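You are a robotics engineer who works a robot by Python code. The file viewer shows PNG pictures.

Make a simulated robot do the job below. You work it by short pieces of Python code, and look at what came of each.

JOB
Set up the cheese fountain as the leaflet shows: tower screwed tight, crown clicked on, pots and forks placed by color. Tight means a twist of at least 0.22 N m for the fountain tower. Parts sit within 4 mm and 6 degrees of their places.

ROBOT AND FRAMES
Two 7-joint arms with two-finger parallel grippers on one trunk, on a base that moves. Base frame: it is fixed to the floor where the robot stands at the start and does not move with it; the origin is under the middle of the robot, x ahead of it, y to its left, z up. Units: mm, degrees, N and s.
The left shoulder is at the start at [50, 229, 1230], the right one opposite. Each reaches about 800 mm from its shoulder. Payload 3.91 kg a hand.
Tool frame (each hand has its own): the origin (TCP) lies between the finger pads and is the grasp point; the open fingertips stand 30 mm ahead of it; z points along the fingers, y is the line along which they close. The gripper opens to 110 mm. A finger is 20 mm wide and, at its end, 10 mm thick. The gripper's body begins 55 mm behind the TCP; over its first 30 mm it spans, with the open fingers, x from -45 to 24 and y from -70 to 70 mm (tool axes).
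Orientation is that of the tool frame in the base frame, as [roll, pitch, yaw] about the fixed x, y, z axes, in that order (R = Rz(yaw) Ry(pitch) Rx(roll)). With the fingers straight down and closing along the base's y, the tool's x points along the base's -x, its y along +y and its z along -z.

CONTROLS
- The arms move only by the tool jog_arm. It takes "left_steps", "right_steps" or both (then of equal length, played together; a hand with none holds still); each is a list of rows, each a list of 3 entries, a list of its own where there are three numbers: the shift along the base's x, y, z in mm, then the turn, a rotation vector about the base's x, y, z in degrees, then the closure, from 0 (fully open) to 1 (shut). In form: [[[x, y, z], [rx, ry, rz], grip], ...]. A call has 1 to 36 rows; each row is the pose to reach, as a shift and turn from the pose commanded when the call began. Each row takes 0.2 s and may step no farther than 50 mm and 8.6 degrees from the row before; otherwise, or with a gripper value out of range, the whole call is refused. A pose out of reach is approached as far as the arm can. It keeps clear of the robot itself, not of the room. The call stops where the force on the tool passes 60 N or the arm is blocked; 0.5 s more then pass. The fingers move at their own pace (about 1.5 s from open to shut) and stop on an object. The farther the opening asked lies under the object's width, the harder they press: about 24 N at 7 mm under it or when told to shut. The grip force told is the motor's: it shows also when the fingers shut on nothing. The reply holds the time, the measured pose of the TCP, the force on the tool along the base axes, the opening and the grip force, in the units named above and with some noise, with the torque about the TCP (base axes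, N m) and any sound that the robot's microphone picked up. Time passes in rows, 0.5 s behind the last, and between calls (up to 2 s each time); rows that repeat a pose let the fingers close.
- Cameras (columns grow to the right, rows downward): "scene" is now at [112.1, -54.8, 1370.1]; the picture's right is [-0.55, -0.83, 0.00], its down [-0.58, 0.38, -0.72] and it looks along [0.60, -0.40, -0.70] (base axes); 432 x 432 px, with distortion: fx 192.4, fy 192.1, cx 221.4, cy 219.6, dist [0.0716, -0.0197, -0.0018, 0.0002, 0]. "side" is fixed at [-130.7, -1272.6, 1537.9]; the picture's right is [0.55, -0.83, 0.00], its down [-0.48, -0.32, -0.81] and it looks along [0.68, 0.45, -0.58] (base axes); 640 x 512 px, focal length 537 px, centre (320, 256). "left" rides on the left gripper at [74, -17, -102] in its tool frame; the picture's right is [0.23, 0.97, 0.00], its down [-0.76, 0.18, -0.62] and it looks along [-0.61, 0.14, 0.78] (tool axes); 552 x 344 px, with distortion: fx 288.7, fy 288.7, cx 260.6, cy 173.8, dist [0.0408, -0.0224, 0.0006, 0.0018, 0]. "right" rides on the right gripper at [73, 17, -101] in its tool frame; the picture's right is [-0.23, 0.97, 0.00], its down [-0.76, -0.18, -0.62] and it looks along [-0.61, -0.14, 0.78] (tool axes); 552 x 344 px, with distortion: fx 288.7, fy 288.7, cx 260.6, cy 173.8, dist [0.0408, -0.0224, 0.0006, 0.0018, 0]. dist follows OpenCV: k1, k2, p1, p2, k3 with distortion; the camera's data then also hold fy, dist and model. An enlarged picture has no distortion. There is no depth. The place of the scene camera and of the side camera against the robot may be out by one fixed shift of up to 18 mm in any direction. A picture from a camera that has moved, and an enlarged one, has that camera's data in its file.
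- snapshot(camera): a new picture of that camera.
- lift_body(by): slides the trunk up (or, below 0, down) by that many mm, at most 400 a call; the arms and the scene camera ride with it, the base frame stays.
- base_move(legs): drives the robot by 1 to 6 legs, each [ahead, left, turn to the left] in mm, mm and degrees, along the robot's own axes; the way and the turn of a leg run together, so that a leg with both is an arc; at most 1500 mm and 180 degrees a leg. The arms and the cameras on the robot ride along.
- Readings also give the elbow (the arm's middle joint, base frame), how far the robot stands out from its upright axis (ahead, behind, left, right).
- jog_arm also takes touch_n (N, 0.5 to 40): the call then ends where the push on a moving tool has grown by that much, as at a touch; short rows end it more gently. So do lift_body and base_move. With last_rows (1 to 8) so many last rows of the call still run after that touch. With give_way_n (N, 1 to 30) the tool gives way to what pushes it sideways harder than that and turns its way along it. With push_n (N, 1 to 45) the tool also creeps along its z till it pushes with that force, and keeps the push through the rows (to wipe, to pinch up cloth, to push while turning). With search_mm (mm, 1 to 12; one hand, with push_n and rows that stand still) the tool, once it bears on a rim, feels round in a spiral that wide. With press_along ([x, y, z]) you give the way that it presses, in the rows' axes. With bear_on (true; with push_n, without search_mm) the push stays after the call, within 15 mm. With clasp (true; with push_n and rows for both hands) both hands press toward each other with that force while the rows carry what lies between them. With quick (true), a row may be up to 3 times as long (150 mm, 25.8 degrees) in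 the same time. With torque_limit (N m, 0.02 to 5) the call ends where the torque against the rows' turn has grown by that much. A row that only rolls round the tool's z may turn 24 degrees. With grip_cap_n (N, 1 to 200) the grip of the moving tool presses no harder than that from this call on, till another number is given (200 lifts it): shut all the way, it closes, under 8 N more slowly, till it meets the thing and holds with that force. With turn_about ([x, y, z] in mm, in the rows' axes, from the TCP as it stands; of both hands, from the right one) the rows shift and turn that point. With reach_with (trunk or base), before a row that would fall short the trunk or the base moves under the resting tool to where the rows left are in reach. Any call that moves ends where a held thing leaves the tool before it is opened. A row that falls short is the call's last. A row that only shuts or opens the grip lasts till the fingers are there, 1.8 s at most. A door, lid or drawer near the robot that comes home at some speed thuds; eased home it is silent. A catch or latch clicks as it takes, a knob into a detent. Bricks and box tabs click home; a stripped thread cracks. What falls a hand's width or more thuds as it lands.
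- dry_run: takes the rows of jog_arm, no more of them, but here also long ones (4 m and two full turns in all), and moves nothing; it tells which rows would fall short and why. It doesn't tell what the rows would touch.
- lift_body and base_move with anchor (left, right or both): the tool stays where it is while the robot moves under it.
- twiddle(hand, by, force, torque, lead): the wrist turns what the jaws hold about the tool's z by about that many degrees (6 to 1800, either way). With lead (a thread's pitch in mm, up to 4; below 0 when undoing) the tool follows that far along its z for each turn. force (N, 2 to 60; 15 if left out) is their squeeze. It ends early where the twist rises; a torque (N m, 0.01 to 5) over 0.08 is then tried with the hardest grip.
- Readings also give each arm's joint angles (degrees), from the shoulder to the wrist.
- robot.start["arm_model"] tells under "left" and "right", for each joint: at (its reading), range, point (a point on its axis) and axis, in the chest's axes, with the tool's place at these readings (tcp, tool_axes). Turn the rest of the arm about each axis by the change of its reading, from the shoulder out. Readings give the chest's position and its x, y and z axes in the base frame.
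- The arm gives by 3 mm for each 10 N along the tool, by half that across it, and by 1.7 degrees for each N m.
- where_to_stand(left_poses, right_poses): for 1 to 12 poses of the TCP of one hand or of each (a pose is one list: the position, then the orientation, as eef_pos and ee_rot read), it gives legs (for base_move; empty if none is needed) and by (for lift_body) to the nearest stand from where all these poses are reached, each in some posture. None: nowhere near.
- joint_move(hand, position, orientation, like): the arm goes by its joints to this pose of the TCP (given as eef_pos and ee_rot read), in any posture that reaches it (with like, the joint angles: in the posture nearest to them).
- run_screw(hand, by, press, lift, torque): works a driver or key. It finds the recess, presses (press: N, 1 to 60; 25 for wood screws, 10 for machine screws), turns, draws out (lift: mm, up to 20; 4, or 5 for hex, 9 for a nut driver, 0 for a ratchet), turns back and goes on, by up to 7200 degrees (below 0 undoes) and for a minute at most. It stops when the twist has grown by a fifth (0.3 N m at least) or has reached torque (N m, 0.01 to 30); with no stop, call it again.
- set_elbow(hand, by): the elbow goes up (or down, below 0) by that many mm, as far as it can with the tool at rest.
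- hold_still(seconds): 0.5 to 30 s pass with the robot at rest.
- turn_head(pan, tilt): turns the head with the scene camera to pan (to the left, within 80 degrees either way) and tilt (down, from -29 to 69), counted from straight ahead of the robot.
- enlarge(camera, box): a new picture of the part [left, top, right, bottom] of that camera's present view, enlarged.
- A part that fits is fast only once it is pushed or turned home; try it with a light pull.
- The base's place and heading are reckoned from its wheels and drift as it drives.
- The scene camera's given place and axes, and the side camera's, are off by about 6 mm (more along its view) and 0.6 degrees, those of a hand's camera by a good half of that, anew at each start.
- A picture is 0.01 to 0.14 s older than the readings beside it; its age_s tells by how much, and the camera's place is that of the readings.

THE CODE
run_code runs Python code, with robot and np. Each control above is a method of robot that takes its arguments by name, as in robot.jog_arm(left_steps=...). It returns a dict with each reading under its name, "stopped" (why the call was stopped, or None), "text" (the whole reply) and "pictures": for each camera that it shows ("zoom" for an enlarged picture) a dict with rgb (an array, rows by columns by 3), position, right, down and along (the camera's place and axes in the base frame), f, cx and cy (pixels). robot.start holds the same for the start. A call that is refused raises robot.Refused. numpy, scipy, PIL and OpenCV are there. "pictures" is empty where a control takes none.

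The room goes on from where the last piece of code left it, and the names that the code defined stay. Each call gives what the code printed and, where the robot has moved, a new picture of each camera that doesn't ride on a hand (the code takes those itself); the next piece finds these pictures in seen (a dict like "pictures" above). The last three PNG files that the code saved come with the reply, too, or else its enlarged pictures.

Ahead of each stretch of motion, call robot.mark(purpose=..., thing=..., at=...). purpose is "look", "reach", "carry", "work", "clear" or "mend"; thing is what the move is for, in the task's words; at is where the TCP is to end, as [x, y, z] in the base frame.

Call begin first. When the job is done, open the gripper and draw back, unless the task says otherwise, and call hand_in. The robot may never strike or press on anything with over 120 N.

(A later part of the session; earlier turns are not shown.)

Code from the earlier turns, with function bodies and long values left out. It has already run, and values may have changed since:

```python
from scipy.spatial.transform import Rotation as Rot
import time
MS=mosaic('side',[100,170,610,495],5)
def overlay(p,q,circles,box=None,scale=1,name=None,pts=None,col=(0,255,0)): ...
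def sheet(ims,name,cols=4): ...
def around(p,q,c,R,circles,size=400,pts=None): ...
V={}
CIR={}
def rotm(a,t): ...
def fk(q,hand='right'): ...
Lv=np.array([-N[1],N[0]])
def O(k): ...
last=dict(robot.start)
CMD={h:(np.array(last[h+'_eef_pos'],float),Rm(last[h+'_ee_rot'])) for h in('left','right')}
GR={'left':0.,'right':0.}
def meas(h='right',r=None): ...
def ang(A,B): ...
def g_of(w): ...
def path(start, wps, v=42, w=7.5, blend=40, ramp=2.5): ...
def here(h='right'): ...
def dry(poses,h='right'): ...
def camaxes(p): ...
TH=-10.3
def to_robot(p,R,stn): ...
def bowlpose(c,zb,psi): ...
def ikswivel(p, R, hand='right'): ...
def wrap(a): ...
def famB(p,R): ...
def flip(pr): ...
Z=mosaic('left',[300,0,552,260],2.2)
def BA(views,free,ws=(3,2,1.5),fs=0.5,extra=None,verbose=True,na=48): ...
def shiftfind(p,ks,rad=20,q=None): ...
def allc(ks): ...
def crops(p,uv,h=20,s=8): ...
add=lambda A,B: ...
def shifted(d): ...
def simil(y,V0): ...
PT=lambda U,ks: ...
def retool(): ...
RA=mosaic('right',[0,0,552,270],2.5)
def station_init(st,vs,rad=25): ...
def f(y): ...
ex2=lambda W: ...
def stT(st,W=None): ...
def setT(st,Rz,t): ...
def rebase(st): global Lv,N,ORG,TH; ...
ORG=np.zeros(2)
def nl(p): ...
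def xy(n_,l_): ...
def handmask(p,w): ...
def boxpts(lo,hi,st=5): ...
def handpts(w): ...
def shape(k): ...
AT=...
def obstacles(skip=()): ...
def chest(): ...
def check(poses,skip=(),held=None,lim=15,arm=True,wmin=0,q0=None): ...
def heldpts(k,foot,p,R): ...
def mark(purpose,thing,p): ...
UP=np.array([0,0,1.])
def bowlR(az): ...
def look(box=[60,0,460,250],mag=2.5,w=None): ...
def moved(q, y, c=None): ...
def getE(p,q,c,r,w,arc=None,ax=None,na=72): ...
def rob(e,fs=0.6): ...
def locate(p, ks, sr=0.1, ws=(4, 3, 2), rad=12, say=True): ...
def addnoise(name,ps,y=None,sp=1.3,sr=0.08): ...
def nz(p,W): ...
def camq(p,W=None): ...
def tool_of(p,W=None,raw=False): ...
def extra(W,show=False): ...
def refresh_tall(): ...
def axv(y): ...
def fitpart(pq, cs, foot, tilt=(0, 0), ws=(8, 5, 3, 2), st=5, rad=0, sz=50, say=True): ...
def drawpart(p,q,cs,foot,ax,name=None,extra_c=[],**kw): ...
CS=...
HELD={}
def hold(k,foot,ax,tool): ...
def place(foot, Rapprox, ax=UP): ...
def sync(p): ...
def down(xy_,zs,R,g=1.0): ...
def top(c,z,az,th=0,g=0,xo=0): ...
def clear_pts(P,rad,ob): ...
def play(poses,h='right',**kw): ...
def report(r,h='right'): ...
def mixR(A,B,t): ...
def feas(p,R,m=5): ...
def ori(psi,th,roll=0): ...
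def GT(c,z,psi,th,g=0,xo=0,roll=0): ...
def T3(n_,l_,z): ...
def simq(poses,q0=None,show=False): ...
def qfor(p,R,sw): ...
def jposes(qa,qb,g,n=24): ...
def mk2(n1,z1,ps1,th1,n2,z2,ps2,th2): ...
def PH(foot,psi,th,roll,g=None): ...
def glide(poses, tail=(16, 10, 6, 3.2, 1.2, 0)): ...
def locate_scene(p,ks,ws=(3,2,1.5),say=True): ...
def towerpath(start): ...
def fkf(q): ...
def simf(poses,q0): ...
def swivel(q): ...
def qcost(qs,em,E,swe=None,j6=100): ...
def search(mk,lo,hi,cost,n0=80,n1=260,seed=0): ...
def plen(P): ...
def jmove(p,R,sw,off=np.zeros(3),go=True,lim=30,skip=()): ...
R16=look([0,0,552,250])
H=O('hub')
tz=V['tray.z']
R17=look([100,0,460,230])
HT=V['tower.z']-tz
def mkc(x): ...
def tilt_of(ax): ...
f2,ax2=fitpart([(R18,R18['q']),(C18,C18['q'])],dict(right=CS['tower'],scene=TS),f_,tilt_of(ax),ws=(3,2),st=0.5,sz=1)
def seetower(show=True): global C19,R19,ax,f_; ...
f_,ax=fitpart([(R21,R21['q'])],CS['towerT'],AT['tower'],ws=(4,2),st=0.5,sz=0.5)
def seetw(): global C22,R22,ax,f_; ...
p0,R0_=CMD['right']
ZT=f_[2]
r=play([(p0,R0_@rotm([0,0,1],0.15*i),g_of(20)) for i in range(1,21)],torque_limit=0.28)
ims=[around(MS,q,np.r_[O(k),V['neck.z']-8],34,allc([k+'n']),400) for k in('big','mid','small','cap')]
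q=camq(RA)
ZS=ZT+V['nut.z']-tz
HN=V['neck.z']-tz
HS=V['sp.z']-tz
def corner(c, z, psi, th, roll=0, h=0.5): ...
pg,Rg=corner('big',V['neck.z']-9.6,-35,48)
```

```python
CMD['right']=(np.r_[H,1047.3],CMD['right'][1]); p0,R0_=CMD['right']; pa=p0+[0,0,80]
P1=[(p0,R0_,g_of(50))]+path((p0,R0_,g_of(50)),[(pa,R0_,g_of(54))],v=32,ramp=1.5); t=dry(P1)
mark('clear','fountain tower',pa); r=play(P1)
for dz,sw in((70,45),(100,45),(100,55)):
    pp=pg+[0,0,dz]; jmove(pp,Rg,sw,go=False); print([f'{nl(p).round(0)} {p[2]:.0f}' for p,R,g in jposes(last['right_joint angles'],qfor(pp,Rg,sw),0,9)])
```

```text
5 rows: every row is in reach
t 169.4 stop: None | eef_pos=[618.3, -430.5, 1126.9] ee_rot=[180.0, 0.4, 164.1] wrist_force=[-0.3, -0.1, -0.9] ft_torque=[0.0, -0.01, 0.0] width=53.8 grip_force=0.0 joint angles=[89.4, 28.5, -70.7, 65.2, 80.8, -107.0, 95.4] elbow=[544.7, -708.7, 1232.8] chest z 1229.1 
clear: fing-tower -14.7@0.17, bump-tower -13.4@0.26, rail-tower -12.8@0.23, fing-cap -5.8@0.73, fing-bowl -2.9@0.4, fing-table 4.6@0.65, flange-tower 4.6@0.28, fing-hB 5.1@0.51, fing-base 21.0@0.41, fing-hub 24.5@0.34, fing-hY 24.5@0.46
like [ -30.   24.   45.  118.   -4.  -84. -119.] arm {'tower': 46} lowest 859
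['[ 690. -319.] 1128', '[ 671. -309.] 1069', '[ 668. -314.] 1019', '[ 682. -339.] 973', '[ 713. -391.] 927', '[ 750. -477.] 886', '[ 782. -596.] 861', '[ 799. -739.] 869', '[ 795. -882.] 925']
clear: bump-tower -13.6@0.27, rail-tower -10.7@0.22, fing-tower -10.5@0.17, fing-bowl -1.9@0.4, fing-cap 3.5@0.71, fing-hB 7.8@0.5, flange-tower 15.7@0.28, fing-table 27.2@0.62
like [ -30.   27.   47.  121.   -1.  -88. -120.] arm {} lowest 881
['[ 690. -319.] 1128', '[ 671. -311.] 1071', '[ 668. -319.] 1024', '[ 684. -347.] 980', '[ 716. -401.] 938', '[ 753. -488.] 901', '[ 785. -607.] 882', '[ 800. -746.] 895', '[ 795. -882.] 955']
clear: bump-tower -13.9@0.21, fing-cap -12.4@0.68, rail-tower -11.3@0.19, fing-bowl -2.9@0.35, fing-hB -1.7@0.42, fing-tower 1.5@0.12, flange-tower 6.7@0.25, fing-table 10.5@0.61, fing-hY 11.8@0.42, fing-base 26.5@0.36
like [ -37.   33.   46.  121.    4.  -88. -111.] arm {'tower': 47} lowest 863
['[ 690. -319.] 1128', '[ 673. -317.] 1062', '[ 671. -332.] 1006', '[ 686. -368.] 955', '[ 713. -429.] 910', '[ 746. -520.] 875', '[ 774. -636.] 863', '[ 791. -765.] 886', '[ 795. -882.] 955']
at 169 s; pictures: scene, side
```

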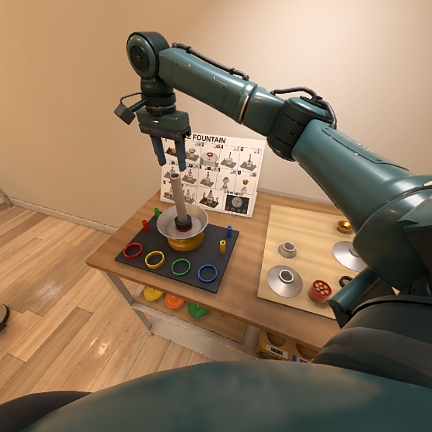

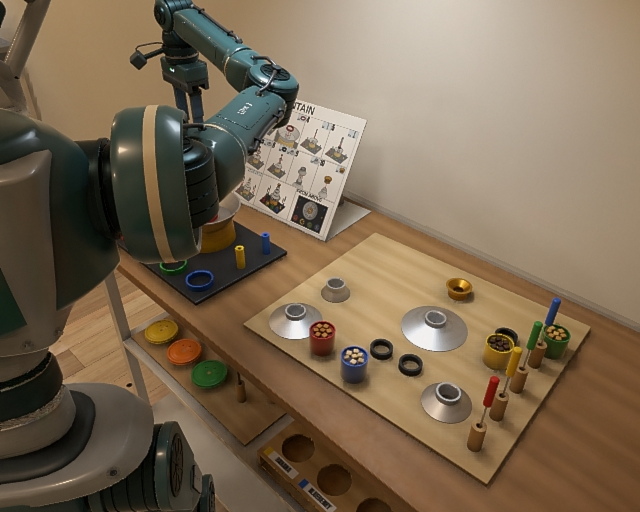

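```python
qn=np.array(last['right_joint angles']); x_az=np.degrees(np.arctan2(CMD['right'][1][1,0],CMD['right'][1][0,0]))-TH; print('x azimuth',x_az)
# roll counts clockwise from above; now about 230 for a lean toward 42
for mid,ps,th,ro in(((760,-520,1110),35,45,110),((800,-560,1100),25,48,90),((760,-500,1100),30,48,60)):
    P1=path(here(),[(T3((mid[0]+690)/2,(mid[1]-323)/2,1125),ori(42,th/2,(229+ro)/2),g_of(54)),(T3(*mid),ori(ps,th,ro),g_of(54))],v=42,w=8,blend=200,ramp=2)
    qs,em,E=simf(P1,qn); print(mid,len(P1),qs[-1].round(0),swivel(qs[-1]).round()); check(P1,arm=False,lim=30)
    for dz in(80,):
        J=jposes(qs[-1],qfor(pg+[0,0,dz],Rg,45),g_of(54),12); print([f'{nl(p).round(0)} {p[2]:.0f}' for p,R,g in J[::2]])
    q2=qfor(*P1[-1][:2],35); P2=path(P1[-1],[(pg+[0,0,90],Rg,g_of(54)),(pg+[0,0,30],Rg,g_of(54))],v=42,w=8,blend=60); qs2,em,E=simf(P2,q2); print(' after elbow',q2.round(0),len(P2),qs2[-1].round(0),swivel(qs2[-1]).round(),qs2.max(0).round(0),qs2.min(0).round(0))
```

```text
x azimuth 173.05065904310848
(760, -520, 1110) 18 [ 83.  84. -79. 127.  51. -72.  -4.] 88.0
clear: fing-tower 25.1@0.22
['[ 760. -520.] 1110', '[ 745. -460.] 1125', '[ 744. -433.] 1124', '[ 776. -463.] 1094', '[ 821. -570.] 1027', '[ 825. -762.] 952']
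 after elbow [  21.   41.    6.  127.   29. -104.  -40.] 14 [-48.  43.  33. 113.   4. -78. -89.] 76.0 [ 20.  51.  44. 130.  34. -78. -41.] [ -50.   42.    7.  113.    4. -106.  -93.]
(800, -560, 1100) 19 [ 82.  89. -82. 125.  45. -71. -18.] 90.0
clear: fing-tower 25.0@0.17
['[ 800. -560.] 1100', '[ 781. -487.] 1119', '[ 769. -450.] 1118', '[ 790. -473.] 1092', '[ 827. -574.] 1028', '[ 826. -763.] 953']
 after elbow [ 14.  42.  13. 125.  23. -99. -59.] 13 [-45.  39.  34. 113.   2. -78. -94.] 71.0 [ 13.  47.  43. 128.  26. -78. -59.] [ -46.   39.   14.  113.    2. -101.  -98.]
(760, -500, 1100) 23 [ 88.  79. -88. 126.  43. -76. -43.] 90.0
clear: fing-tower 23.0@0.22
['[ 760. -500.] 1100', '[ 738. -440.] 1116', '[ 733. -416.] 1115', '[ 766. -449.] 1087', '[ 815. -560.] 1020', '[ 822. -759.] 948']
 after elbow [  23.   38.    0.  126.   19. -102.  -85.] 14 [ -40.   34.   36.  113.   -1.  -78. -100.] 63.0 [ 21.  45.  43. 133.  21. -78. -85.] [ -41.   34.    1.  113.   -1. -104. -104.]
at 169 s; pictures: none, as the robot has not moved
```

```python
HP=np.vstack([v[::9] for v in handpts(54).values()])
def hclear(P,ob=None,pts=None):
    ob=ob or obstacles(); pts=HP if pts is None else pts; A=np.vstack([pts@R.T+p for p,R,g in P]); d=clear_pts(A,0,ob); return min(d.values())
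def simple_ob(skip=()):
    o=[x for x in obstacles(skip) if x[5]>845]; return o
def mk(x): return path(here(),[(T3(x[0],x[1],x[2]),ori(x[3],x[4],x[5]),g_of(54)),(T3(x[6],x[7],x[8]),ori(x[9],x[10],x[11]),g_of(54)),(pg+[0,0,80],Rg,g_of(54)),(pg+[0,0,32],Rg,g_of(54))],v=44,w=8,blend=[80,120,40],ramp=2)
ob=simple_ob(['big'])
def cost(P): return qcost(*simf(P,qn),swe=(45,15),j6=110)+plen(P)+max(0,22-hclear(P[:-3:2],ob))*2
t0=time.time(); xb=search(mk,[540,-480,1000,0,0,120, 560,-720,880,-20,5,0],[740,-380,1130,110,45,229, 800,-480,1050,100,55,150],cost,100,300); P1=mk(xb); qs,em,E=simf(P1,qn); print(time.time()-t0,len(P1),qs[-1].round(0),swivel(qs[-1]).round(),qs.max(0).round(0),qs.min(0).round(0))
```

```text
search 121.2 [ 740. -427. 1130.   14.    0.  179.  800. -480.  994.    9.    5.  146.]
19.054139614105225 24 [  52.  102. -106.  113.   21.  -67.  -40.] 134.0 [ 89. 108. -69. 119.  84. -67.  93.] [  52.   31. -106.   67.   21. -108.  -46.]
at 169 s; pictures: none, as the robot has not moved
```

```python
P1=path(here(),[(T3(725,-415,1120),ori(42,22,160),g_of(54)),(T3(765,-510,1060),ori(30,48,85),g_of(54))],v=44,w=8.2,blend=200,ramp=1.5)
check(P1,arm=False,lim=30); t=dry(P1); qs,em,E=simf(P1,qn); print(qs[-1].round(0)); print(feas(*P1[-1][:2]),qfor(*P1[-1][:2],25).round(0))
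if 'short' not in t:
    mark('reach','large tier',pg); r=play(P1)
    c,Rz=chest(); ez=fk(qfor(*P1[-1][:2],28))[2][3][2]+c[2]; print('elbow to',ez)
    r=robot.set_elbow(hand='right',by=float(ez-last['right_elbow'][2])); report(r); print(swivel(np.array(last['right_joint angles'])),meas()[0]-CMD['right'][0])
    P2=glide(path(here(),[(pg+[0,0,90]-20*Lv.tolist()[0]*0,Rg,g_of(54)),(pg+[0,0,30],Rg,g_of(54))],v=42,w=7.5,blend=55,ramp=2),(10,5,1.6,0)); check(P2,lim=25); dry(P2)
```

```text
clear: fing-tower 21.9@0.14
19 rows: every row is in reach
[ 80.  81. -88. 126.  37. -71. -15.]
d 312 sw -20..100 at 50: [ 14.  50.  -4. 126.  24. -90. -49.] ez 1040 [ 15.  28.   8. 126.  11. -97. -70.]
t 173.5 stop: None | eef_pos=[662.4, -630.7, 1059.7] ee_rot=[-132.0, -3.7, -65.6] wrist_force=[0.0, -0.6, -0.2] ft_torque=[-0.03, -0.02, -0.03] width=53.8 grip_force=0.0 joint angles=[79.7, 80.6, -87.5, 126.8, 36.7, -71.3, -15.2] elbow=[512.2, -981.6, 1218.4] chest z 1228.5 
elbow to 981.1090962379637
t 176.5 stop: None | eef_pos=[662.3, -631.4, 1060.5] ee_rot=[-132.1, -3.5, -65.6] wrist_force=[0.2, 0.1, 0.1] ft_torque=[0.02, -0.01, 0.01] width=53.8 grip_force=0.1 joint angles=[13.6, 34.8, 4.2, 126.8, 15.2, -96.0, -62.9] elbow=[435.5, -883.1, 985.2] chest z 1229.5 
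32.75113317309449 [-1.1  -0.93  0.5 ]
clear: fing-big 21.8@0.98
joints end [-45.  39.  34. 113.   2. -78. -94.] min [-47.  36.   5. 113.   2. -99. -97.] max [ 12.  45.  43. 130.  21. -78. -64.] err 0.2
15 rows: every row is in reach
at 177 s; pictures: scene, side
```

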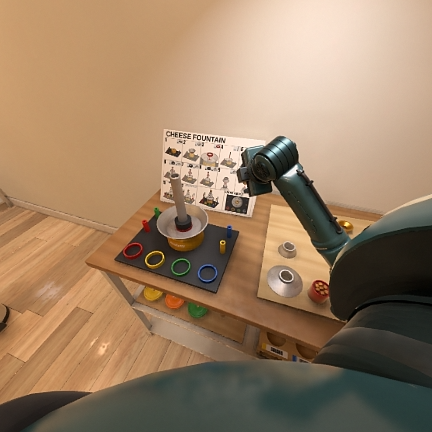

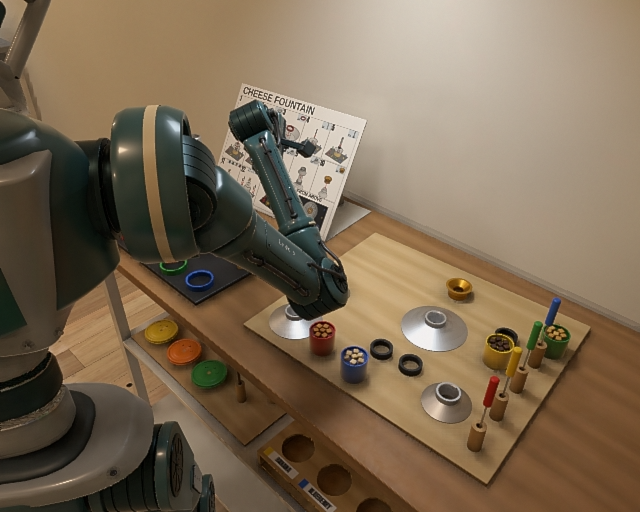

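```python
def plan_carry(start,q0,k,psi0,th,psiH=42,roll=0,zover=6,n0=30,n1=110,rad=None,swe=(45,20),lift=55,zmin=872):
    f0=start[0]+start[1]@HELD['foot']; g=start[2]; zt=V['tw.z']; rad=rad or max(r for r,_,_ in shape(k))
    def mk(x): return path(start,[PH([*f0[:2],f0[2]+lift],psi0,th,roll,g),PH(T3(x[0],x[1],x[2]),x[3],th,roll,g),PH(T3(x[4],-323-rad-62,zt+24),x[5],th,roll,g),PH([*H-2*Lv,zt+26],psiH,th,roll,g),PH([*H,zt+zover],psiH,th,roll,g)],v=42,w=7,blend=[35,150,45,16],ramp=2.5)
    l0=nl(f0)[1]
    x=search(mk,[660,max(l0+60,-760) if l0<-700 else l0+30,zmin,-50,660,0],[850,-560,1040,60,740,55],lambda P:qcost(*simf(P,q0),swe=swe,j6=106)+plen(P),n0,n1)
    P=glide(mk(x),(11,6,3,1,0)); qs,em,E=simf(P,q0); print('carry',len(P),qs[-1].round(0),'sw',swivel(qs[-1]).round(),qs.min(0).round(0),qs.max(0).round(0),round(em,1)); return P,qs[-1]
qn=np.array(last['right_joint angles'])
def mk(x): return path(here(),[(T3(x[0],x[1],x[2]),ori(x[3],x[4],x[5]),g_of(54)),(pg+[0,0,85],Rg,g_of(54)),(pg+[0,0,30],Rg,g_of(54))],v=42,w=7.5,blend=[120,50],ramp=2)
xb=search(mk,[700,-760,900,-30,35,10],[860,-600,1040,40,55,85],lambda P:qcost(*simf(P,qn),swe=(45,5))+plen(P),30,100)
P2=glide(mk(xb),(10,5,1.6,0)); qe=simf(P2+[(pg+[0,0,15],Rg,0),(pg,Rg,0)],qn)[0][-1]; print(qe.round(0),swivel(qe))
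keepH,keepAT=dict(HELD),dict(AT); hold('big',AT['big'],UP,(pg,Rg)); P3,q3=plan_carry((pg,Rg,.7),qe,'big',-35,48); HELD.update(keepH); AT.update(keepAT)
```

```text
search 15.7 [ 840. -760. 1040.   28.   35.   35.]
[ -35.   28.   34.  109.   -6.  -74. -104.] 56.89539951231295
search 16.3 [ 815. -619.  976.   13.  701.   51.]
carry 23 [  53.   31.  -38.  111.   22. -100. -131.] sw 48.0 [ -37.   29.  -38.  110.   -5. -102. -136.] [  54.   61.   39.  134.   42.  -75. -104.] 1.5
at 177 s; pictures: none, as the robot has not moved
```

```python
check(P2,lim=25); t=dry(P2)
r=play(P2); print('read-cmd',meas()[0]-CMD['right'][0])
def seepart(k,cs,ks,box=[60,0,500,250],name='a.png'):
    p=look(box); locate(p,ks,0.08,rad=10); t,R=p['tool']; print('located-read',t-meas()[0],'located-cmd',t-CMD['right'][0],np.degrees(Rot.from_matrix(R@CMD['right'][1].T).as_rotvec()))
    f,ax=fitpart([(p,p['q'])],cs,AT[k],ws=(4,2),st=0.05,sz=0.2); print(k,'moved',f-AT[k]); drawpart(p,p['q'],cs,f,ax,name,allc(ks)); return p,f
for k in('big','mid','small','cap'): CS[k]=[(HN,20.0,None),(HN,16.8,None),(0,V[k+'.r'],(-100,100) if k=='cap' else None)]
for k in('sp1','sp2','sp3'): CS[k]=[(HS,V['sp.ro'],None),(HS,16.8,None)]
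Rk,f_=seepart('big',CS['big'],['big','crown'])
```

```text
clear: fing-big 21.8@0.98
joints end [ -36.   29.   38.  113.   -3.  -78. -106.] min [ -37.   29.    6.  113.   -3.  -95. -128.] max [ 12.  46.  55. 127.  47. -78. -65.] err 0.2
18 rows: every row is in reach
t 180.4 stop: None | eef_pos=[633.6, -1001.6, 887.1] ee_rot=[179.9, -48.0, -44.1] wrist_force=[-0.1, 0.5, -0.9] ft_torque=[0.01, 0.0, 0.0] width=53.8 grip_force=0.0 joint angles=[-36.8, 28.7, 37.8, 114.3, -3.5, -79.0, -106.0] elbow=[261.2, -1027.3, 1008.1] chest z 1229.5 
read-cmd [-1.9   1.05  2.59]
tool [  634.41 -1001.26   886.62] minus cmd [-1.09  1.39  2.1 ] [-0.06  0.02 -0.07]
located: off [-0.1  -0.44 -0.76  0.01 -0.   -0.01] sd [0.07 0.09 0.22 0.08 0.07 0.04] res 0.11 n 150 tool [  634.3  -1001.7    885.86]
located-read [ 0.7  -0.1  -1.24] located-cmd [-1.2   0.95  1.34] [-0.05  0.02 -0.08]
part: foot [  646.37 -1013.12   809.02] tilt [-0.02 -0.01] sd [0.06 0.05 0.15 0.05 0.05] res 0.1 n 167
big moved [-0.01  0.01  0.13]
at 180 s; pictures: scene, side, a.png
```

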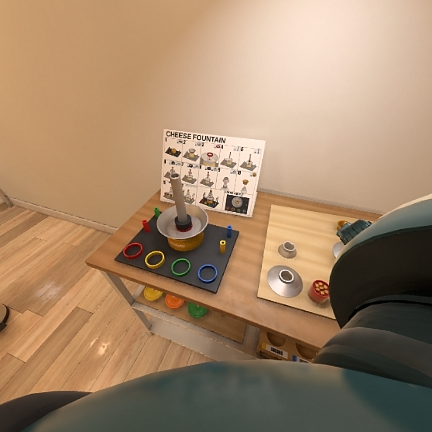

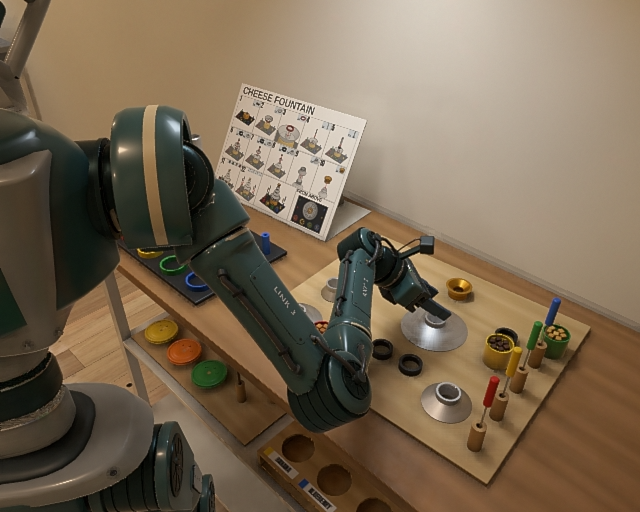

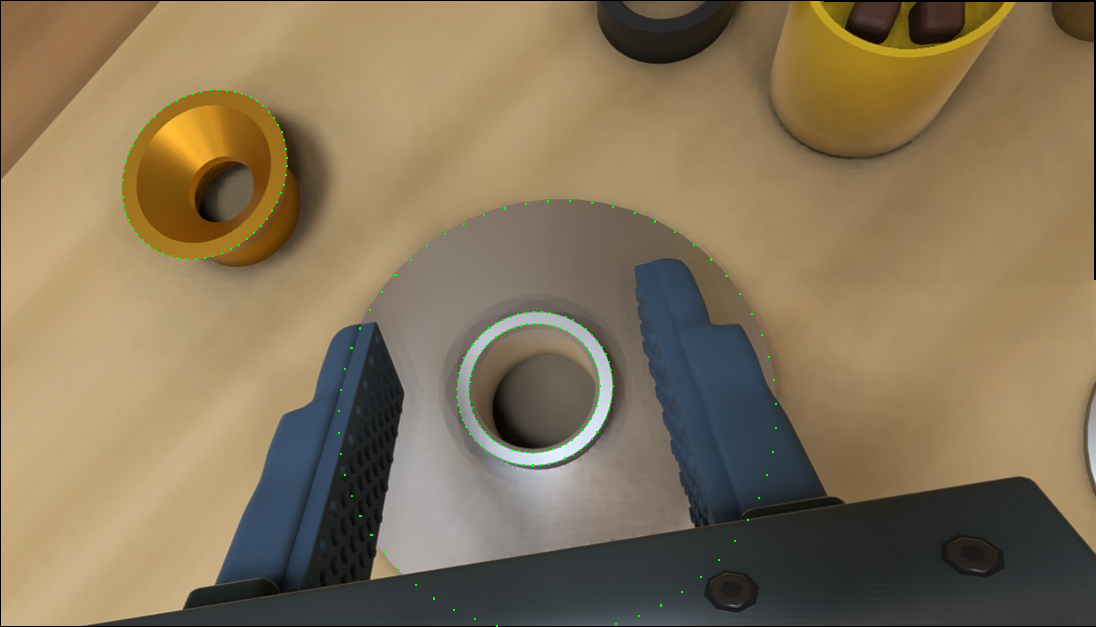

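```python
import inspect
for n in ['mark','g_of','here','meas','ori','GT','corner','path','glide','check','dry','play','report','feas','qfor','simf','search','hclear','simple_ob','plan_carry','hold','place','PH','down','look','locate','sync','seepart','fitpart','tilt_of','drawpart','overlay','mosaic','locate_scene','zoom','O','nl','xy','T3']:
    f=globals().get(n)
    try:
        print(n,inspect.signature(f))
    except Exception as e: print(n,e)
print(CMD, GR, HELD, AT)
print(pg,Rg)
print(here())
print(V)
```

```text
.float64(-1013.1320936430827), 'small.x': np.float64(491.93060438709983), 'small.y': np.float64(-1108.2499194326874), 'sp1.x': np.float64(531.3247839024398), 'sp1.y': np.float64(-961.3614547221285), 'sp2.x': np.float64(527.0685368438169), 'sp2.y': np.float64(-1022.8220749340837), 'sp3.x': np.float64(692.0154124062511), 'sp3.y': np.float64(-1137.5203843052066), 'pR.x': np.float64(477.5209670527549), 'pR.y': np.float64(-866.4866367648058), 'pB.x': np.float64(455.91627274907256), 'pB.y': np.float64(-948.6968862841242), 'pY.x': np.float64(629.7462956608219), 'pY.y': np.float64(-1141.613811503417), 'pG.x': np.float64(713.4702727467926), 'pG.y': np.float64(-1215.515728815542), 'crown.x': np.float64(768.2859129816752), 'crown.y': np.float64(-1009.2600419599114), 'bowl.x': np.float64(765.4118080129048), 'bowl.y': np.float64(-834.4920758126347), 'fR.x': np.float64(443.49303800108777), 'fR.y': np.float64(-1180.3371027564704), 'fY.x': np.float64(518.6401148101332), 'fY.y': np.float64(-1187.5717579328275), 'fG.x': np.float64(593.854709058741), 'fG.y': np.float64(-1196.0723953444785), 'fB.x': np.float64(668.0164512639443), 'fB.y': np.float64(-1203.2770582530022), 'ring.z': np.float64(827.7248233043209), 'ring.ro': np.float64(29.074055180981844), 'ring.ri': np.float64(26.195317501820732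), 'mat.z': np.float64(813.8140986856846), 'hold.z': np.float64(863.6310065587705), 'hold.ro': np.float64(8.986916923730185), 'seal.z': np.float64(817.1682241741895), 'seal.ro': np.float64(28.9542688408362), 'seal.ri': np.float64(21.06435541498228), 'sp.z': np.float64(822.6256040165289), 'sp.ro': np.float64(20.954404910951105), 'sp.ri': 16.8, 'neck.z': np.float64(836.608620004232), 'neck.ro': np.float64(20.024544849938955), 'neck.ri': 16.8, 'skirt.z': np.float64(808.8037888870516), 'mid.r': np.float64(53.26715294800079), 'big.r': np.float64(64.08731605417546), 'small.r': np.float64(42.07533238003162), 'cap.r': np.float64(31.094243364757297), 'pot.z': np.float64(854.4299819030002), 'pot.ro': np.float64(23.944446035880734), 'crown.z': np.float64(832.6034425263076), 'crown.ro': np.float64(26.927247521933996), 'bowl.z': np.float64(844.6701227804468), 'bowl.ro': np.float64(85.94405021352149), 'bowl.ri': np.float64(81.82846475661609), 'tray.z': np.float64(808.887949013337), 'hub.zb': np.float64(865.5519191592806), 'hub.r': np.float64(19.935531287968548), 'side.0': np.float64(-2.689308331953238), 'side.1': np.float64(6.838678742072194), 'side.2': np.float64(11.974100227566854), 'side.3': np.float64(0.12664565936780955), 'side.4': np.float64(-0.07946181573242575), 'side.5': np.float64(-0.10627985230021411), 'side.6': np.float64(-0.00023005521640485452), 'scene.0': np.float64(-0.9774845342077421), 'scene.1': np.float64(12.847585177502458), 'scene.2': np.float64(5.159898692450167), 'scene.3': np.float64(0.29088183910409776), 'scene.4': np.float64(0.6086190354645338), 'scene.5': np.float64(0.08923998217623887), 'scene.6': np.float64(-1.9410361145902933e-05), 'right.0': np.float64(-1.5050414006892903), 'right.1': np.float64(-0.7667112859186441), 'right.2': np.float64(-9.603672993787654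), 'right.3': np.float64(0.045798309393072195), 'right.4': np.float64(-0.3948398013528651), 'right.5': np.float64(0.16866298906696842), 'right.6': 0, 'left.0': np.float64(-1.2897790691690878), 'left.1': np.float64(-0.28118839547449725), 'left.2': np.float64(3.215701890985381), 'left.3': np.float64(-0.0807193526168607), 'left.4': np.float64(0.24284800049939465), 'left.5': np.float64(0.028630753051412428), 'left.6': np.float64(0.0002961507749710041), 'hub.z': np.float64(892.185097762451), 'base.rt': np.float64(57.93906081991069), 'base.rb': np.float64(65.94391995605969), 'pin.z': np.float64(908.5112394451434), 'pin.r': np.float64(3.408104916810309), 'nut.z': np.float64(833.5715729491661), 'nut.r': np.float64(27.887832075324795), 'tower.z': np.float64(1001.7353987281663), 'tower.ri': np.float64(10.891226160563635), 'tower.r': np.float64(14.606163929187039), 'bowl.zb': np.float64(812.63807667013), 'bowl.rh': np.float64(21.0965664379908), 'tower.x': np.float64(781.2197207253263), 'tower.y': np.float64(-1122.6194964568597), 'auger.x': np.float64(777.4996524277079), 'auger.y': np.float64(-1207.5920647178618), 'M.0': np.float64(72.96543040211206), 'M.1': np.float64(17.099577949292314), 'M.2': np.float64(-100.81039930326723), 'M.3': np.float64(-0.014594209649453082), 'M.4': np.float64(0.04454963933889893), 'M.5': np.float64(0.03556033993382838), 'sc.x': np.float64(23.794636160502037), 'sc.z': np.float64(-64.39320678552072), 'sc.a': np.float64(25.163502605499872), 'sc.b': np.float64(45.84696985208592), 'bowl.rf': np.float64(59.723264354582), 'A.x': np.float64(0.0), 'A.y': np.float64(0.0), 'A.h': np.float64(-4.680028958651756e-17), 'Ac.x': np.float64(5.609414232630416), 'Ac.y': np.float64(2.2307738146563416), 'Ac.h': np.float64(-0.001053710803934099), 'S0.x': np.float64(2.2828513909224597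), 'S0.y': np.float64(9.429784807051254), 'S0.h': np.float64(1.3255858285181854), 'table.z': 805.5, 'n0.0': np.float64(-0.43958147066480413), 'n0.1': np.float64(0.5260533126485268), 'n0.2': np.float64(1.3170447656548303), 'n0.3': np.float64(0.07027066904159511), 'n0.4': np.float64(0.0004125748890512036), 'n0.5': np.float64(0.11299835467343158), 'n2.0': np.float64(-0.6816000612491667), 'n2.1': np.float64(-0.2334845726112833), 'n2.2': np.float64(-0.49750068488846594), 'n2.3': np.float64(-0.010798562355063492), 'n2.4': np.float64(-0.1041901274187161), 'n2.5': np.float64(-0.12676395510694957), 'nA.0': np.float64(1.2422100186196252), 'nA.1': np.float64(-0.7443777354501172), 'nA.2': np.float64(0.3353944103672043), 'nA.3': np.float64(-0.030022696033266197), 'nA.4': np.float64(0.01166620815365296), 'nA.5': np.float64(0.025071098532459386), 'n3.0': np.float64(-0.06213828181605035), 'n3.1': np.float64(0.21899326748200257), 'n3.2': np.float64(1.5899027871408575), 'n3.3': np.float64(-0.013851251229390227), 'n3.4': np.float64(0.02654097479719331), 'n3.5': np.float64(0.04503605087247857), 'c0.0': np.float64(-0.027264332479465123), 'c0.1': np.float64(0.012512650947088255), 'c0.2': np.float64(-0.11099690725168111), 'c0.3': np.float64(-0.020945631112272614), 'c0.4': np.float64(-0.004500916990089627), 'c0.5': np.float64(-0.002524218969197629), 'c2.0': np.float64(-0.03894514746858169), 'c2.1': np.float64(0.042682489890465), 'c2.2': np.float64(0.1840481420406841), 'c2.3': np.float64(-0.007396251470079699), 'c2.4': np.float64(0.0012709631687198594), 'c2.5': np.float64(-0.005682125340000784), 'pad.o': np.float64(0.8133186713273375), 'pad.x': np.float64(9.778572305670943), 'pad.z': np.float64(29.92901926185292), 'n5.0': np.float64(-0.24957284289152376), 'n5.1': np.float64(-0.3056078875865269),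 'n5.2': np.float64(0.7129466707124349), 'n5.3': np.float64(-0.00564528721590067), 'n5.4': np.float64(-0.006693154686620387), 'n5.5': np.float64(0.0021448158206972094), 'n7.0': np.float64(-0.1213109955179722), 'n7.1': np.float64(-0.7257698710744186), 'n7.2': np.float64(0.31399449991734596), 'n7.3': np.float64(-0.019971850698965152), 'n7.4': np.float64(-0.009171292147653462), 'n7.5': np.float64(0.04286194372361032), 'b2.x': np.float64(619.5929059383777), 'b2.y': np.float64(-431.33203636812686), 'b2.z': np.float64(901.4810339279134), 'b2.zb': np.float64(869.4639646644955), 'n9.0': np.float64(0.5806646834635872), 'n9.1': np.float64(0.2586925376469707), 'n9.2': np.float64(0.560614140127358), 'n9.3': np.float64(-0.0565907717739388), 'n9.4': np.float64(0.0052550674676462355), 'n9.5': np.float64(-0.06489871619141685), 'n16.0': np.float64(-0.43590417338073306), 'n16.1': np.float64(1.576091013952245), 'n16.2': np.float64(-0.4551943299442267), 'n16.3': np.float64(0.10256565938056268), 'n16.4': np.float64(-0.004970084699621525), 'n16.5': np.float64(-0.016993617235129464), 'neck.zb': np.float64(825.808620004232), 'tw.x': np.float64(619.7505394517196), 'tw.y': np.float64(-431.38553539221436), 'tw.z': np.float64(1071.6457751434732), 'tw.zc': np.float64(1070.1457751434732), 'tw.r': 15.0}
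at 180 s; pictures: none, as the robot has not moved
```

```python
print(CMD, GR, HELD, AT)
print(pg,Rg)
print(here())
```

```text
{'left': (array([  48.6, -170.9, 1019.6]), array([[ 0.71,  0.7 ,  0.1 ],
       [ 0.69, -0.72,  0.1 ],
       [ 0.14,  0.  , -0.99]])), 'right': (array([  635.5 , -1002.65,   884.51]), array([[ 0.48, -0.69,  0.54],
       [-0.46, -0.72, -0.52],
       [ 0.74, -0.  , -0.67]]))} {'left': 0.0, 'right': np.float64(0.509090909090909)} {'k': 'tower', 'foot': array([-77.62,  -0.3 , 153.6 ]), 'ax': array([ 0.47,  0.  , -0.88]), 'pts': array([[-102.1 ,   -0.5 ,  140.65],
       [-101.57,    5.46,  140.94],
       [ -99.92,   11.15,  141.82],
       ...,
       [   0.24,   -6.27,  -21.87],
       [  -0.69,   -3.27,  -22.35],
       [  -1.02,   -0.11,  -22.52]], shape=(450, 3))} {'mid': array([ 508.7 , -781.16,  808.89]), 'small': array([  491.93, -1108.25,   808.89]), 'cap': array([ 625.19, -797.68,  808.89]), 'crown': array([  768.29, -1009.26,   808.89]), 'sp1': array([ 531.32, -961.36,  808.89]), 'sp2': array([  527.07, -1022.82,   808.89]), 'sp3': array([  692.02, -1137.52,   808.89]), 'pR': array([ 477.52, -866.49,  808.89]), 'pY': array([  629.75, -1141.61,   808.89]), 'pG': array([  713.47, -1215.52,   808.89]), 'pB': array([ 455.92, -948.7 ,  808.89]), 'fR': array([  443.49, -1180.34,   808.89]), 'fY': array([  518.64, -1187.57,   808.89]), 'fG': array([  593.85, -1196.07,   808.89]), 'fB': array([  668.02, -1203.28,   808.89]), 'bowl': array([ 619.59, -431.33,  865.55]), 'seal': array([ 619.9 , -431.54,  869.46]), 'tower': array([ 619.9 , -431.54,  878.8 ]), 'big': array([  646.37, -1013.13,   808.89])}
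[  635.5  -1002.65   854.51] [[ 0.48 -0.69  0.54]
 [-0.46 -0.72 -0.52]
 [ 0.74  0.   -0.67]]
(array([  635.5 , -1002.65,   884.51]), array([[ 0.48, -0.69,  0.54],
       [-0.46, -0.72, -0.52],
       [ 0.74, -0.  , -0.67]]), np.float64(0.509090909090909))
at 180 s; pictures: none, as the robot has not moved
```

```python
pt=pg+np.array([0.6,-0.5,-0.4])
g0=GR['right']
P=[(pt+UP*d,Rg,g0) for d in (24,13,5,1.5,0)]+[(pt,Rg,g_of(30))]
check(P,skip=('big',),wmin=40)
r=play(P)
Rk2=look([60,0,500,300]); locate(Rk2,['mid','cap','sp1','sp2','sp3','crown','pY'],0.08,rad=10)
print('located-cmd',Rk2['tool'][0]-CMD['right'][0])
f,ax=fitpart([(Rk2,Rk2['q'])],CS['big'],AT['big'],ws=(4,2),st=1,sz=1); print(f-AT['big'])
drawpart(Rk2,Rk2['q'],CS['big'],f,ax,'a.png')
```

```text
clear: 
joints end [ -35.   28.   35.  108.   -6.  -74. -104.] min [ -36.   28.   35.  108.   -6.  -77. -106.] max [ -35.   29.   37.  112.   -4.  -74. -104.] err 0.2
t 182.0 stop: None | eef_pos=[635.1, -1004.2, 856.7] ee_rot=[179.9, -47.9, -43.9] wrist_force=[0.4, 1.6, -0.2] ft_torque=[0.03, 0.01, 0.04] width=39.5 grip_force=22.9 joint angles=[-35.6, 27.8, 34.7, 109.4, -6.1, -74.5, -103.8] elbow=[259.3, -1021.4, 1001.0] chest z 1229.5 
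tool [  635.51 -1003.26   855.15] minus cmd [-0.59 -0.11  1.04] [ 0.08  0.11 -0.05]
located: off [ 0.54 -0.01 -0.09 -0.01  0.01  0.  ] sd [0.27 0.2  0.36 0.08 0.08 0.08] res 0.09 n 72 tool [  636.05 -1003.27   855.07]
located-cmd [-0.05 -0.12  0.95]
part: foot [  646.41 -1013.36   809.05] tilt [-0.49 -0.42] sd [0.09 0.08 0.21 0.13 0.13] res 0.21 n 164
[ 0.04 -0.23  0.16]
at 182 s; pictures: scene, side, a.png
```

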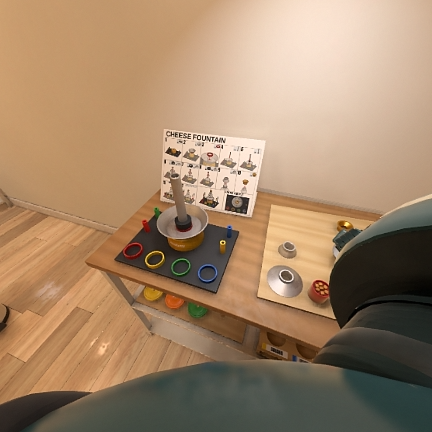

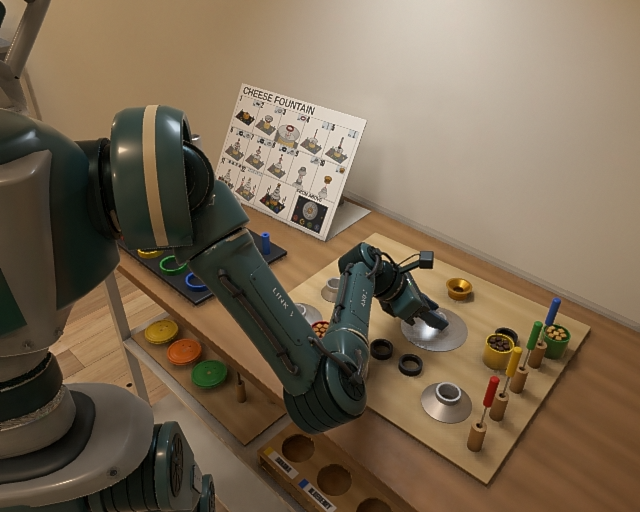

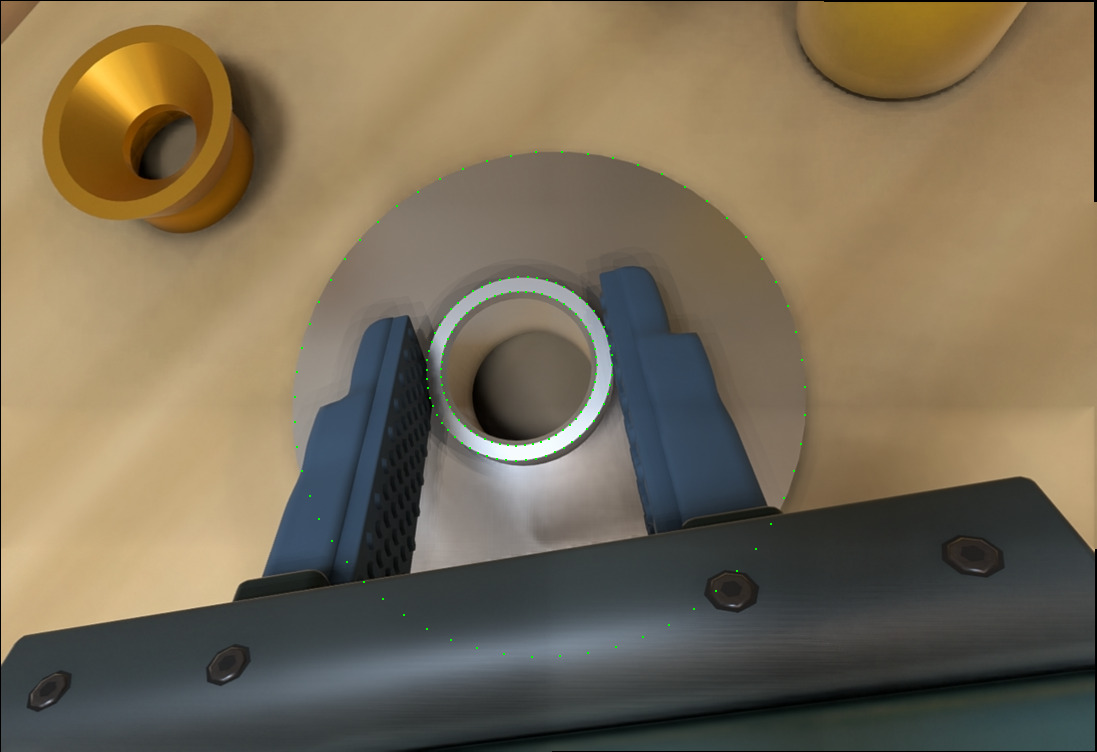

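```python
hold('big',f,UP,Rk2['tool'])
print(HELD['foot'],HELD['ax'])
q=last['right_joint angles']
P,qe=plan_carry(here(),q,'big',-35,48)
check(P,held=HELD['pts'])
dry(P)
Rend=P[-1][1]
Pd=down(H,np.linspace(V['tw.z']+6,ZS,15),Rend,GR['right'])
check(Pd,held=None,q0=qe)
print(simf(Pd,qe)[0][-1])
```

```text
[-24.43   0.04  41.6 ] [ 0.74  0.   -0.67]
search 16.2 [ 822. -683.  946.   -8.  723.   40.]
carry 23 [  51.   28.  -34.  111.   19. -101. -135.] sw 43.0 [ -36.   28.  -34.  110.   -5. -105. -136.] [  52.   53.   39.  133.   30.  -75. -104.] 1.0
clear: held-table 7.2@0.0, held-tower 9.0@0.99
joints end [  50.   28.  -33.  111.   19. -101. -135.] min [ -37.   28.  -33.  110.   -5. -106. -137.] max [  52.   53.   39.  133.   30.  -75. -104.] err 0.2
23 rows: every row is in reach
clear: fing-tower 0.2@0.31, cam-tower 13.9@0.97
joints end [  31.   30.  -40.  104.    6.  -78. -127.] min [  31.   28.  -40.  104.    6. -101. -135.] max [  51.   31.  -34.  111.   19.  -78. -127.] err 0.2
[  31.49   30.42  -40.28  103.63    5.88  -77.49 -126.93]
at 182 s; pictures: scene, side
```

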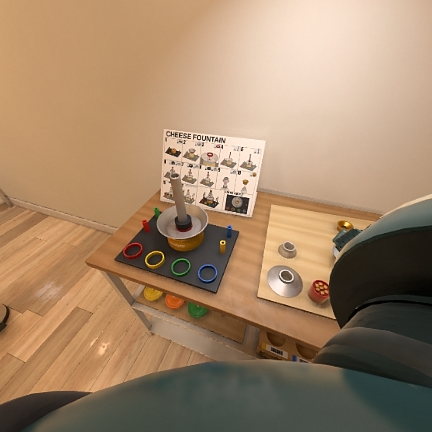

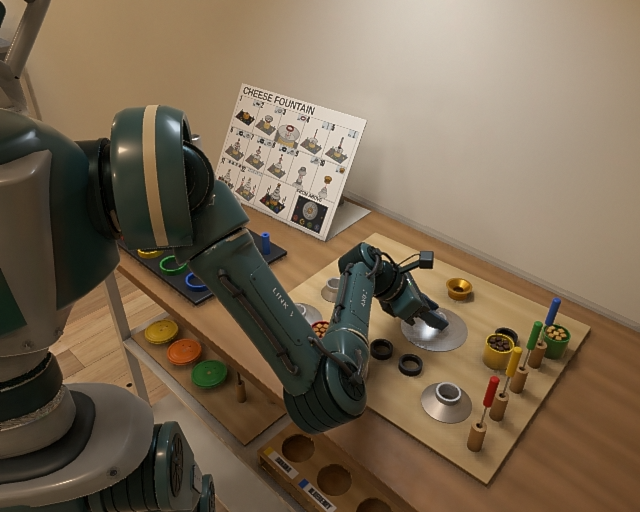

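```python
mark('carry','large tier',place([*H,ZS],P[-1][1])[0])
r=play(P)
Rm=look([60,0,500,300])
t,R=Rm_tool=tool_of(Rm)
foot=t+R@HELD['foot']; print('foot',foot,foot[:2]-H)
drawpart(Rm,camq(Rm),CS['big'],foot,R@HELD['ax'],'a.png',allc(['b2','hG','hR','rR','hB','hY','tw']))
```

```text
t 186.9 stop: None | eef_pos=[606.7, -438.7, 1124.5] ee_rot=[179.8, -47.7, 33.2] wrist_force=[-1.2, -0.3, -0.9] ft_torque=[-0.01, 0.02, -0.01] width=39.2 grip_force=22.2 joint angles=[50.4, 27.3, -33.2, 110.9, 18.1, -102.5, -135.1] elbow=[509.0, -746.9, 1061.1] chest z 1228.7 
tool [ 608.06 -438.78 1122.35] minus cmd [ 0.31  0.59 -1.32] [-0.15  0.16 -0.09]
foot [ 620.1  -431.09 1076.27] [0.2  0.45]
at 187 s; pictures: scene, side, a.png
```

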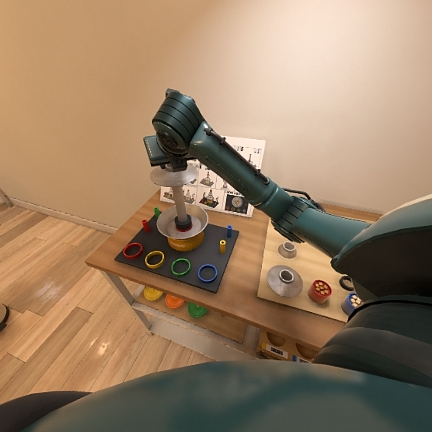

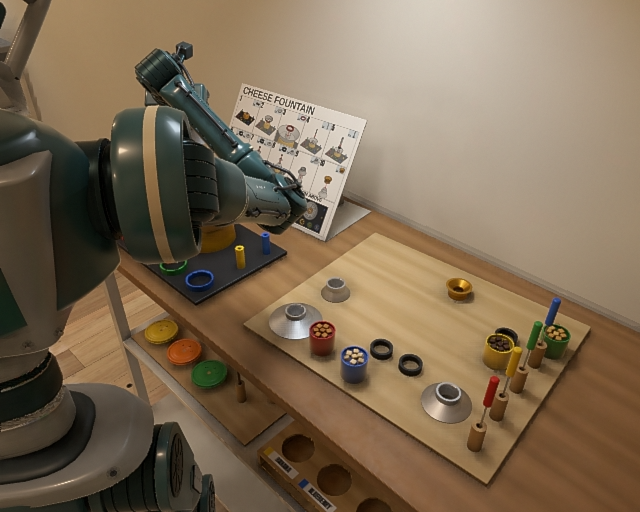

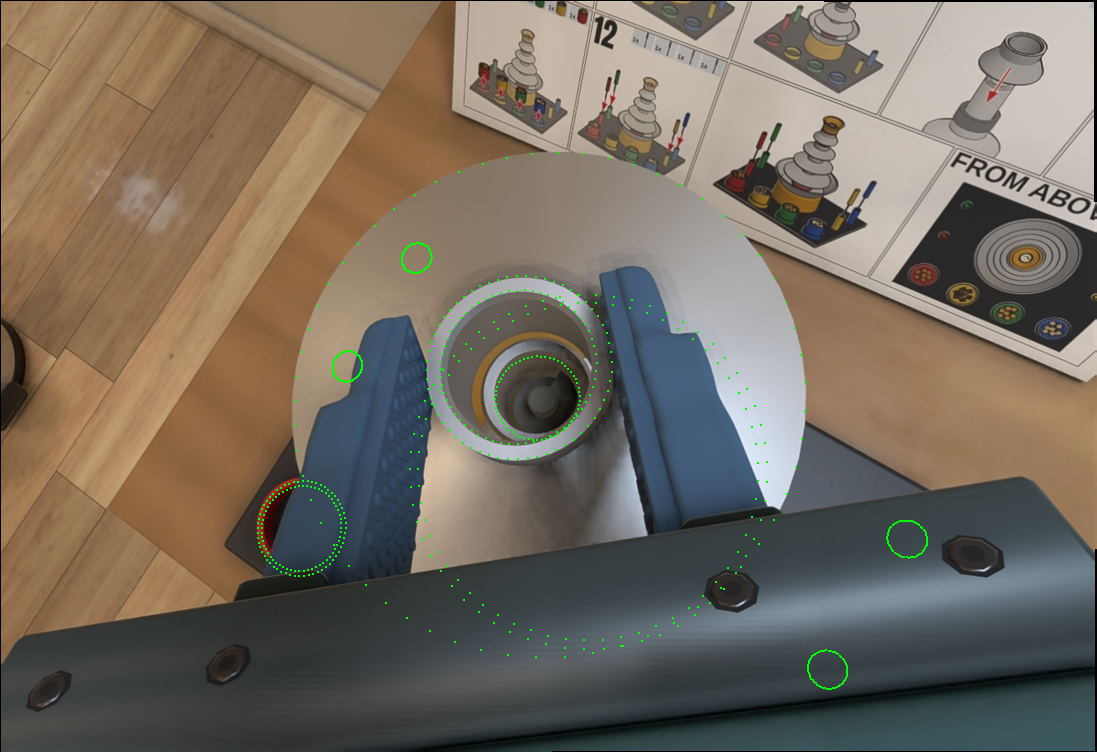

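```python
print(CS['big'],CIR['tw'])
Z=look([215,100,330,200],5)
qz=camq(Z); t,R=tool_of(Z)
f2,ax2=fitpart([(Z,qz)],CS['big'],t+R@HELD['foot'],ws=(5,3,2),st=0.5,sz=0.3)
ft,_=fitpart([(Z,qz)],[(0,10.9,None)],np.r_[H,V['tw.z']],ws=(6,4,3),st=0.01,sz=0.05)
print('tier foot - tower',f2-ft, 'pred',t+R@HELD['foot']-f2)
overlay(Z,qz,[(f2+h*ax2,r,ax2) for h,r,_ in CS['big']]+[(ft,10.9),(ft-[0,0,1.5],15),(f2,15.8,ax2)],name='a.png',scale=1.3)
```

```text
[(np.float64(27.720670990894973), 20.0, None), (np.float64(27.720670990894973), 16.8, None), (0, np.float64(64.08731605417546), None)] [('tw', 'tw.z', 'tower.ri', None)]
Traceback (most recent call last):
  File "code110", line 2, in <module>
    Z=look([215,100,330,200],5)
  File "code45", line 3, in look
    p=mosaic('right',box,mag); handmask(p,w if w is not None else last['right_width']); p['ws']=1.3; READ.append((p,meas('right')))
                                                                                                                    ~~~~^^^^^^^^^
  File "code23", line 8, in meas
    r=r or last; return np.array(r[h+'_eef_pos'],float),Rm(r[h+'_ee_rot'])
                                                        ~~^^^^^^^^^^^^^^^^
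TypeError: 'dict' object is not callable
at 187 s; pictures: 431_zoom.png, 432_zoom.png, 433_zoom.png
```

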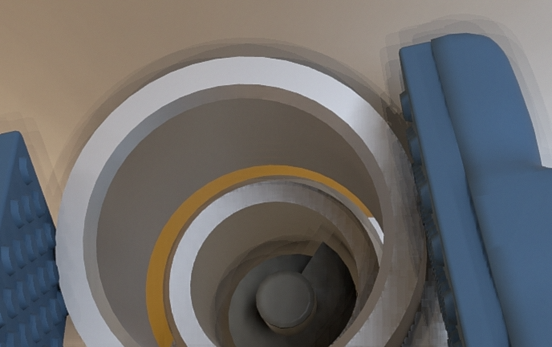

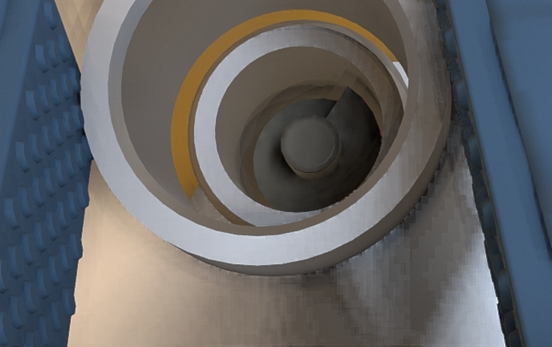

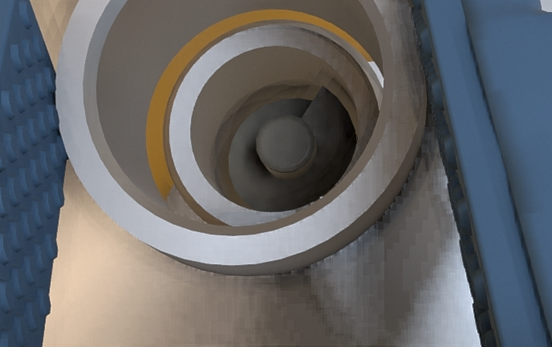

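```python
PIC_big=Rm
def Rm(rpy): return Rot.from_euler('xyz',rpy,degrees=True).as_matrix()
print(meas()[1], CMD['right'][1])
Zp=look([215,100,330,200],5)
qz=camq(Zp); t,R=tool_of(Zp)
f2,ax2=fitpart([(Zp,qz)],CS['big'],t+R@HELD['foot'],ws=(5,3,2),st=0.5,sz=0.3)
ft,_=fitpart([(Zp,qz)],[(0,10.9,None)],np.r_[H,V['tw.z']],ws=(6,4,3),st=0.01,sz=0.05)
print('tier foot - tower',f2-ft, 'pred',t+R@HELD['foot']-f2)
overlay(Zp,qz,[(f2+h*ax2,r,ax2) for h,r,_ in CS['big']]+[(ft,10.9),(ft-[0,0,1.5],15),(f2,15.8,ax2)],name='a.png',scale=1.3)
FN={k:v for k,v in globals().items() if callable(v) and not k.startswith('_')}
print(sorted(FN))
```

```text
[[ 0.56  0.55  0.62]
 [ 0.37 -0.84  0.4 ]
 [ 0.74  0.   -0.67]] [[ 0.56  0.55  0.62]
 [ 0.37 -0.84  0.4 ]
 [ 0.74  0.   -0.67]]
tool [ 608.06 -438.78 1122.35] minus cmd [ 0.31  0.59 -1.32] [-0.15  0.16 -0.09]
part: foot [ 619.84 -431.15 1076.3 ] tilt [-0.07  0.13] sd [0.17 0.16 0.17 0.31 0.34] res 0.36 n 118
part: foot [ 619.96 -431.43 1071.65] tilt [ 0. -0.] sd [0.08 0.07 0.05 0.01 0.01] res 0.81 n 31
tier foot - tower [-0.12  0.28  4.66] pred [ 0.26  0.07 -0.03]
['BA', 'G', 'GT', 'O', 'PH', 'PT', 'Rm', 'Rot', 'Slerp', 'T3', 'add', 'addcam', 'addnoise', 'allc', 'ang', 'around', 'axv', 'bowlR', 'bowlpose', 'boxpts', 'camaxes', 'camq', 'check', 'chest', 'circ', 'clear_pts', 'corner', 'corr', 'cost', 'crops', 'down', 'drawpart', 'drawtool', 'dry', 'edges', 'eres', 'ex2', 'extra', 'famB', 'feas', 'fitpart', 'fixp', 'fk', 'fkf', 'flip', 'g_of', 'gaussian_filter', 'getE', 'getc', 'glide', 'grasp', 'handmask', 'handpts', 'hclear', 'heldpts', 'here', 'hold', 'ik', 'ikswivel', 'jmove', 'jposes', 'least_squares', 'locate', 'locate_scene', 'look', 'map_coordinates', 'mark', 'meas', 'mixR', 'mk', 'mk2', 'mkc', 'mosaic', 'moved', 'ms', 'nl', 'nz', 'obstacles',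 'onz', 'ori', 'overlay', 'path', 'place', 'plan_carry', 'play', 'plen', 'pose6', 'prep', 'proj', 'qcost', 'qfor', 'ray', 'rebase', 'refresh_tall', 'report', 'retool', 'rob', 'rotm', 'rows_of', 'save', 'search', 'seepart', 'seetower', 'seetw', 'setT', 'shape', 'sheet', 'shifted', 'shiftfind', 'showall', 'simf', 'simil', 'simple_ob', 'simq', 'sl', 'snap', 'stT', 'station_init', 'swivel', 'sync', 'tilt_of', 'to_robot', 'tool_of', 'top', 'topz', 'towerpath', 'tri', 'wrap', 'xy', 'zoom']
at 187 s; pictures: a.png
```

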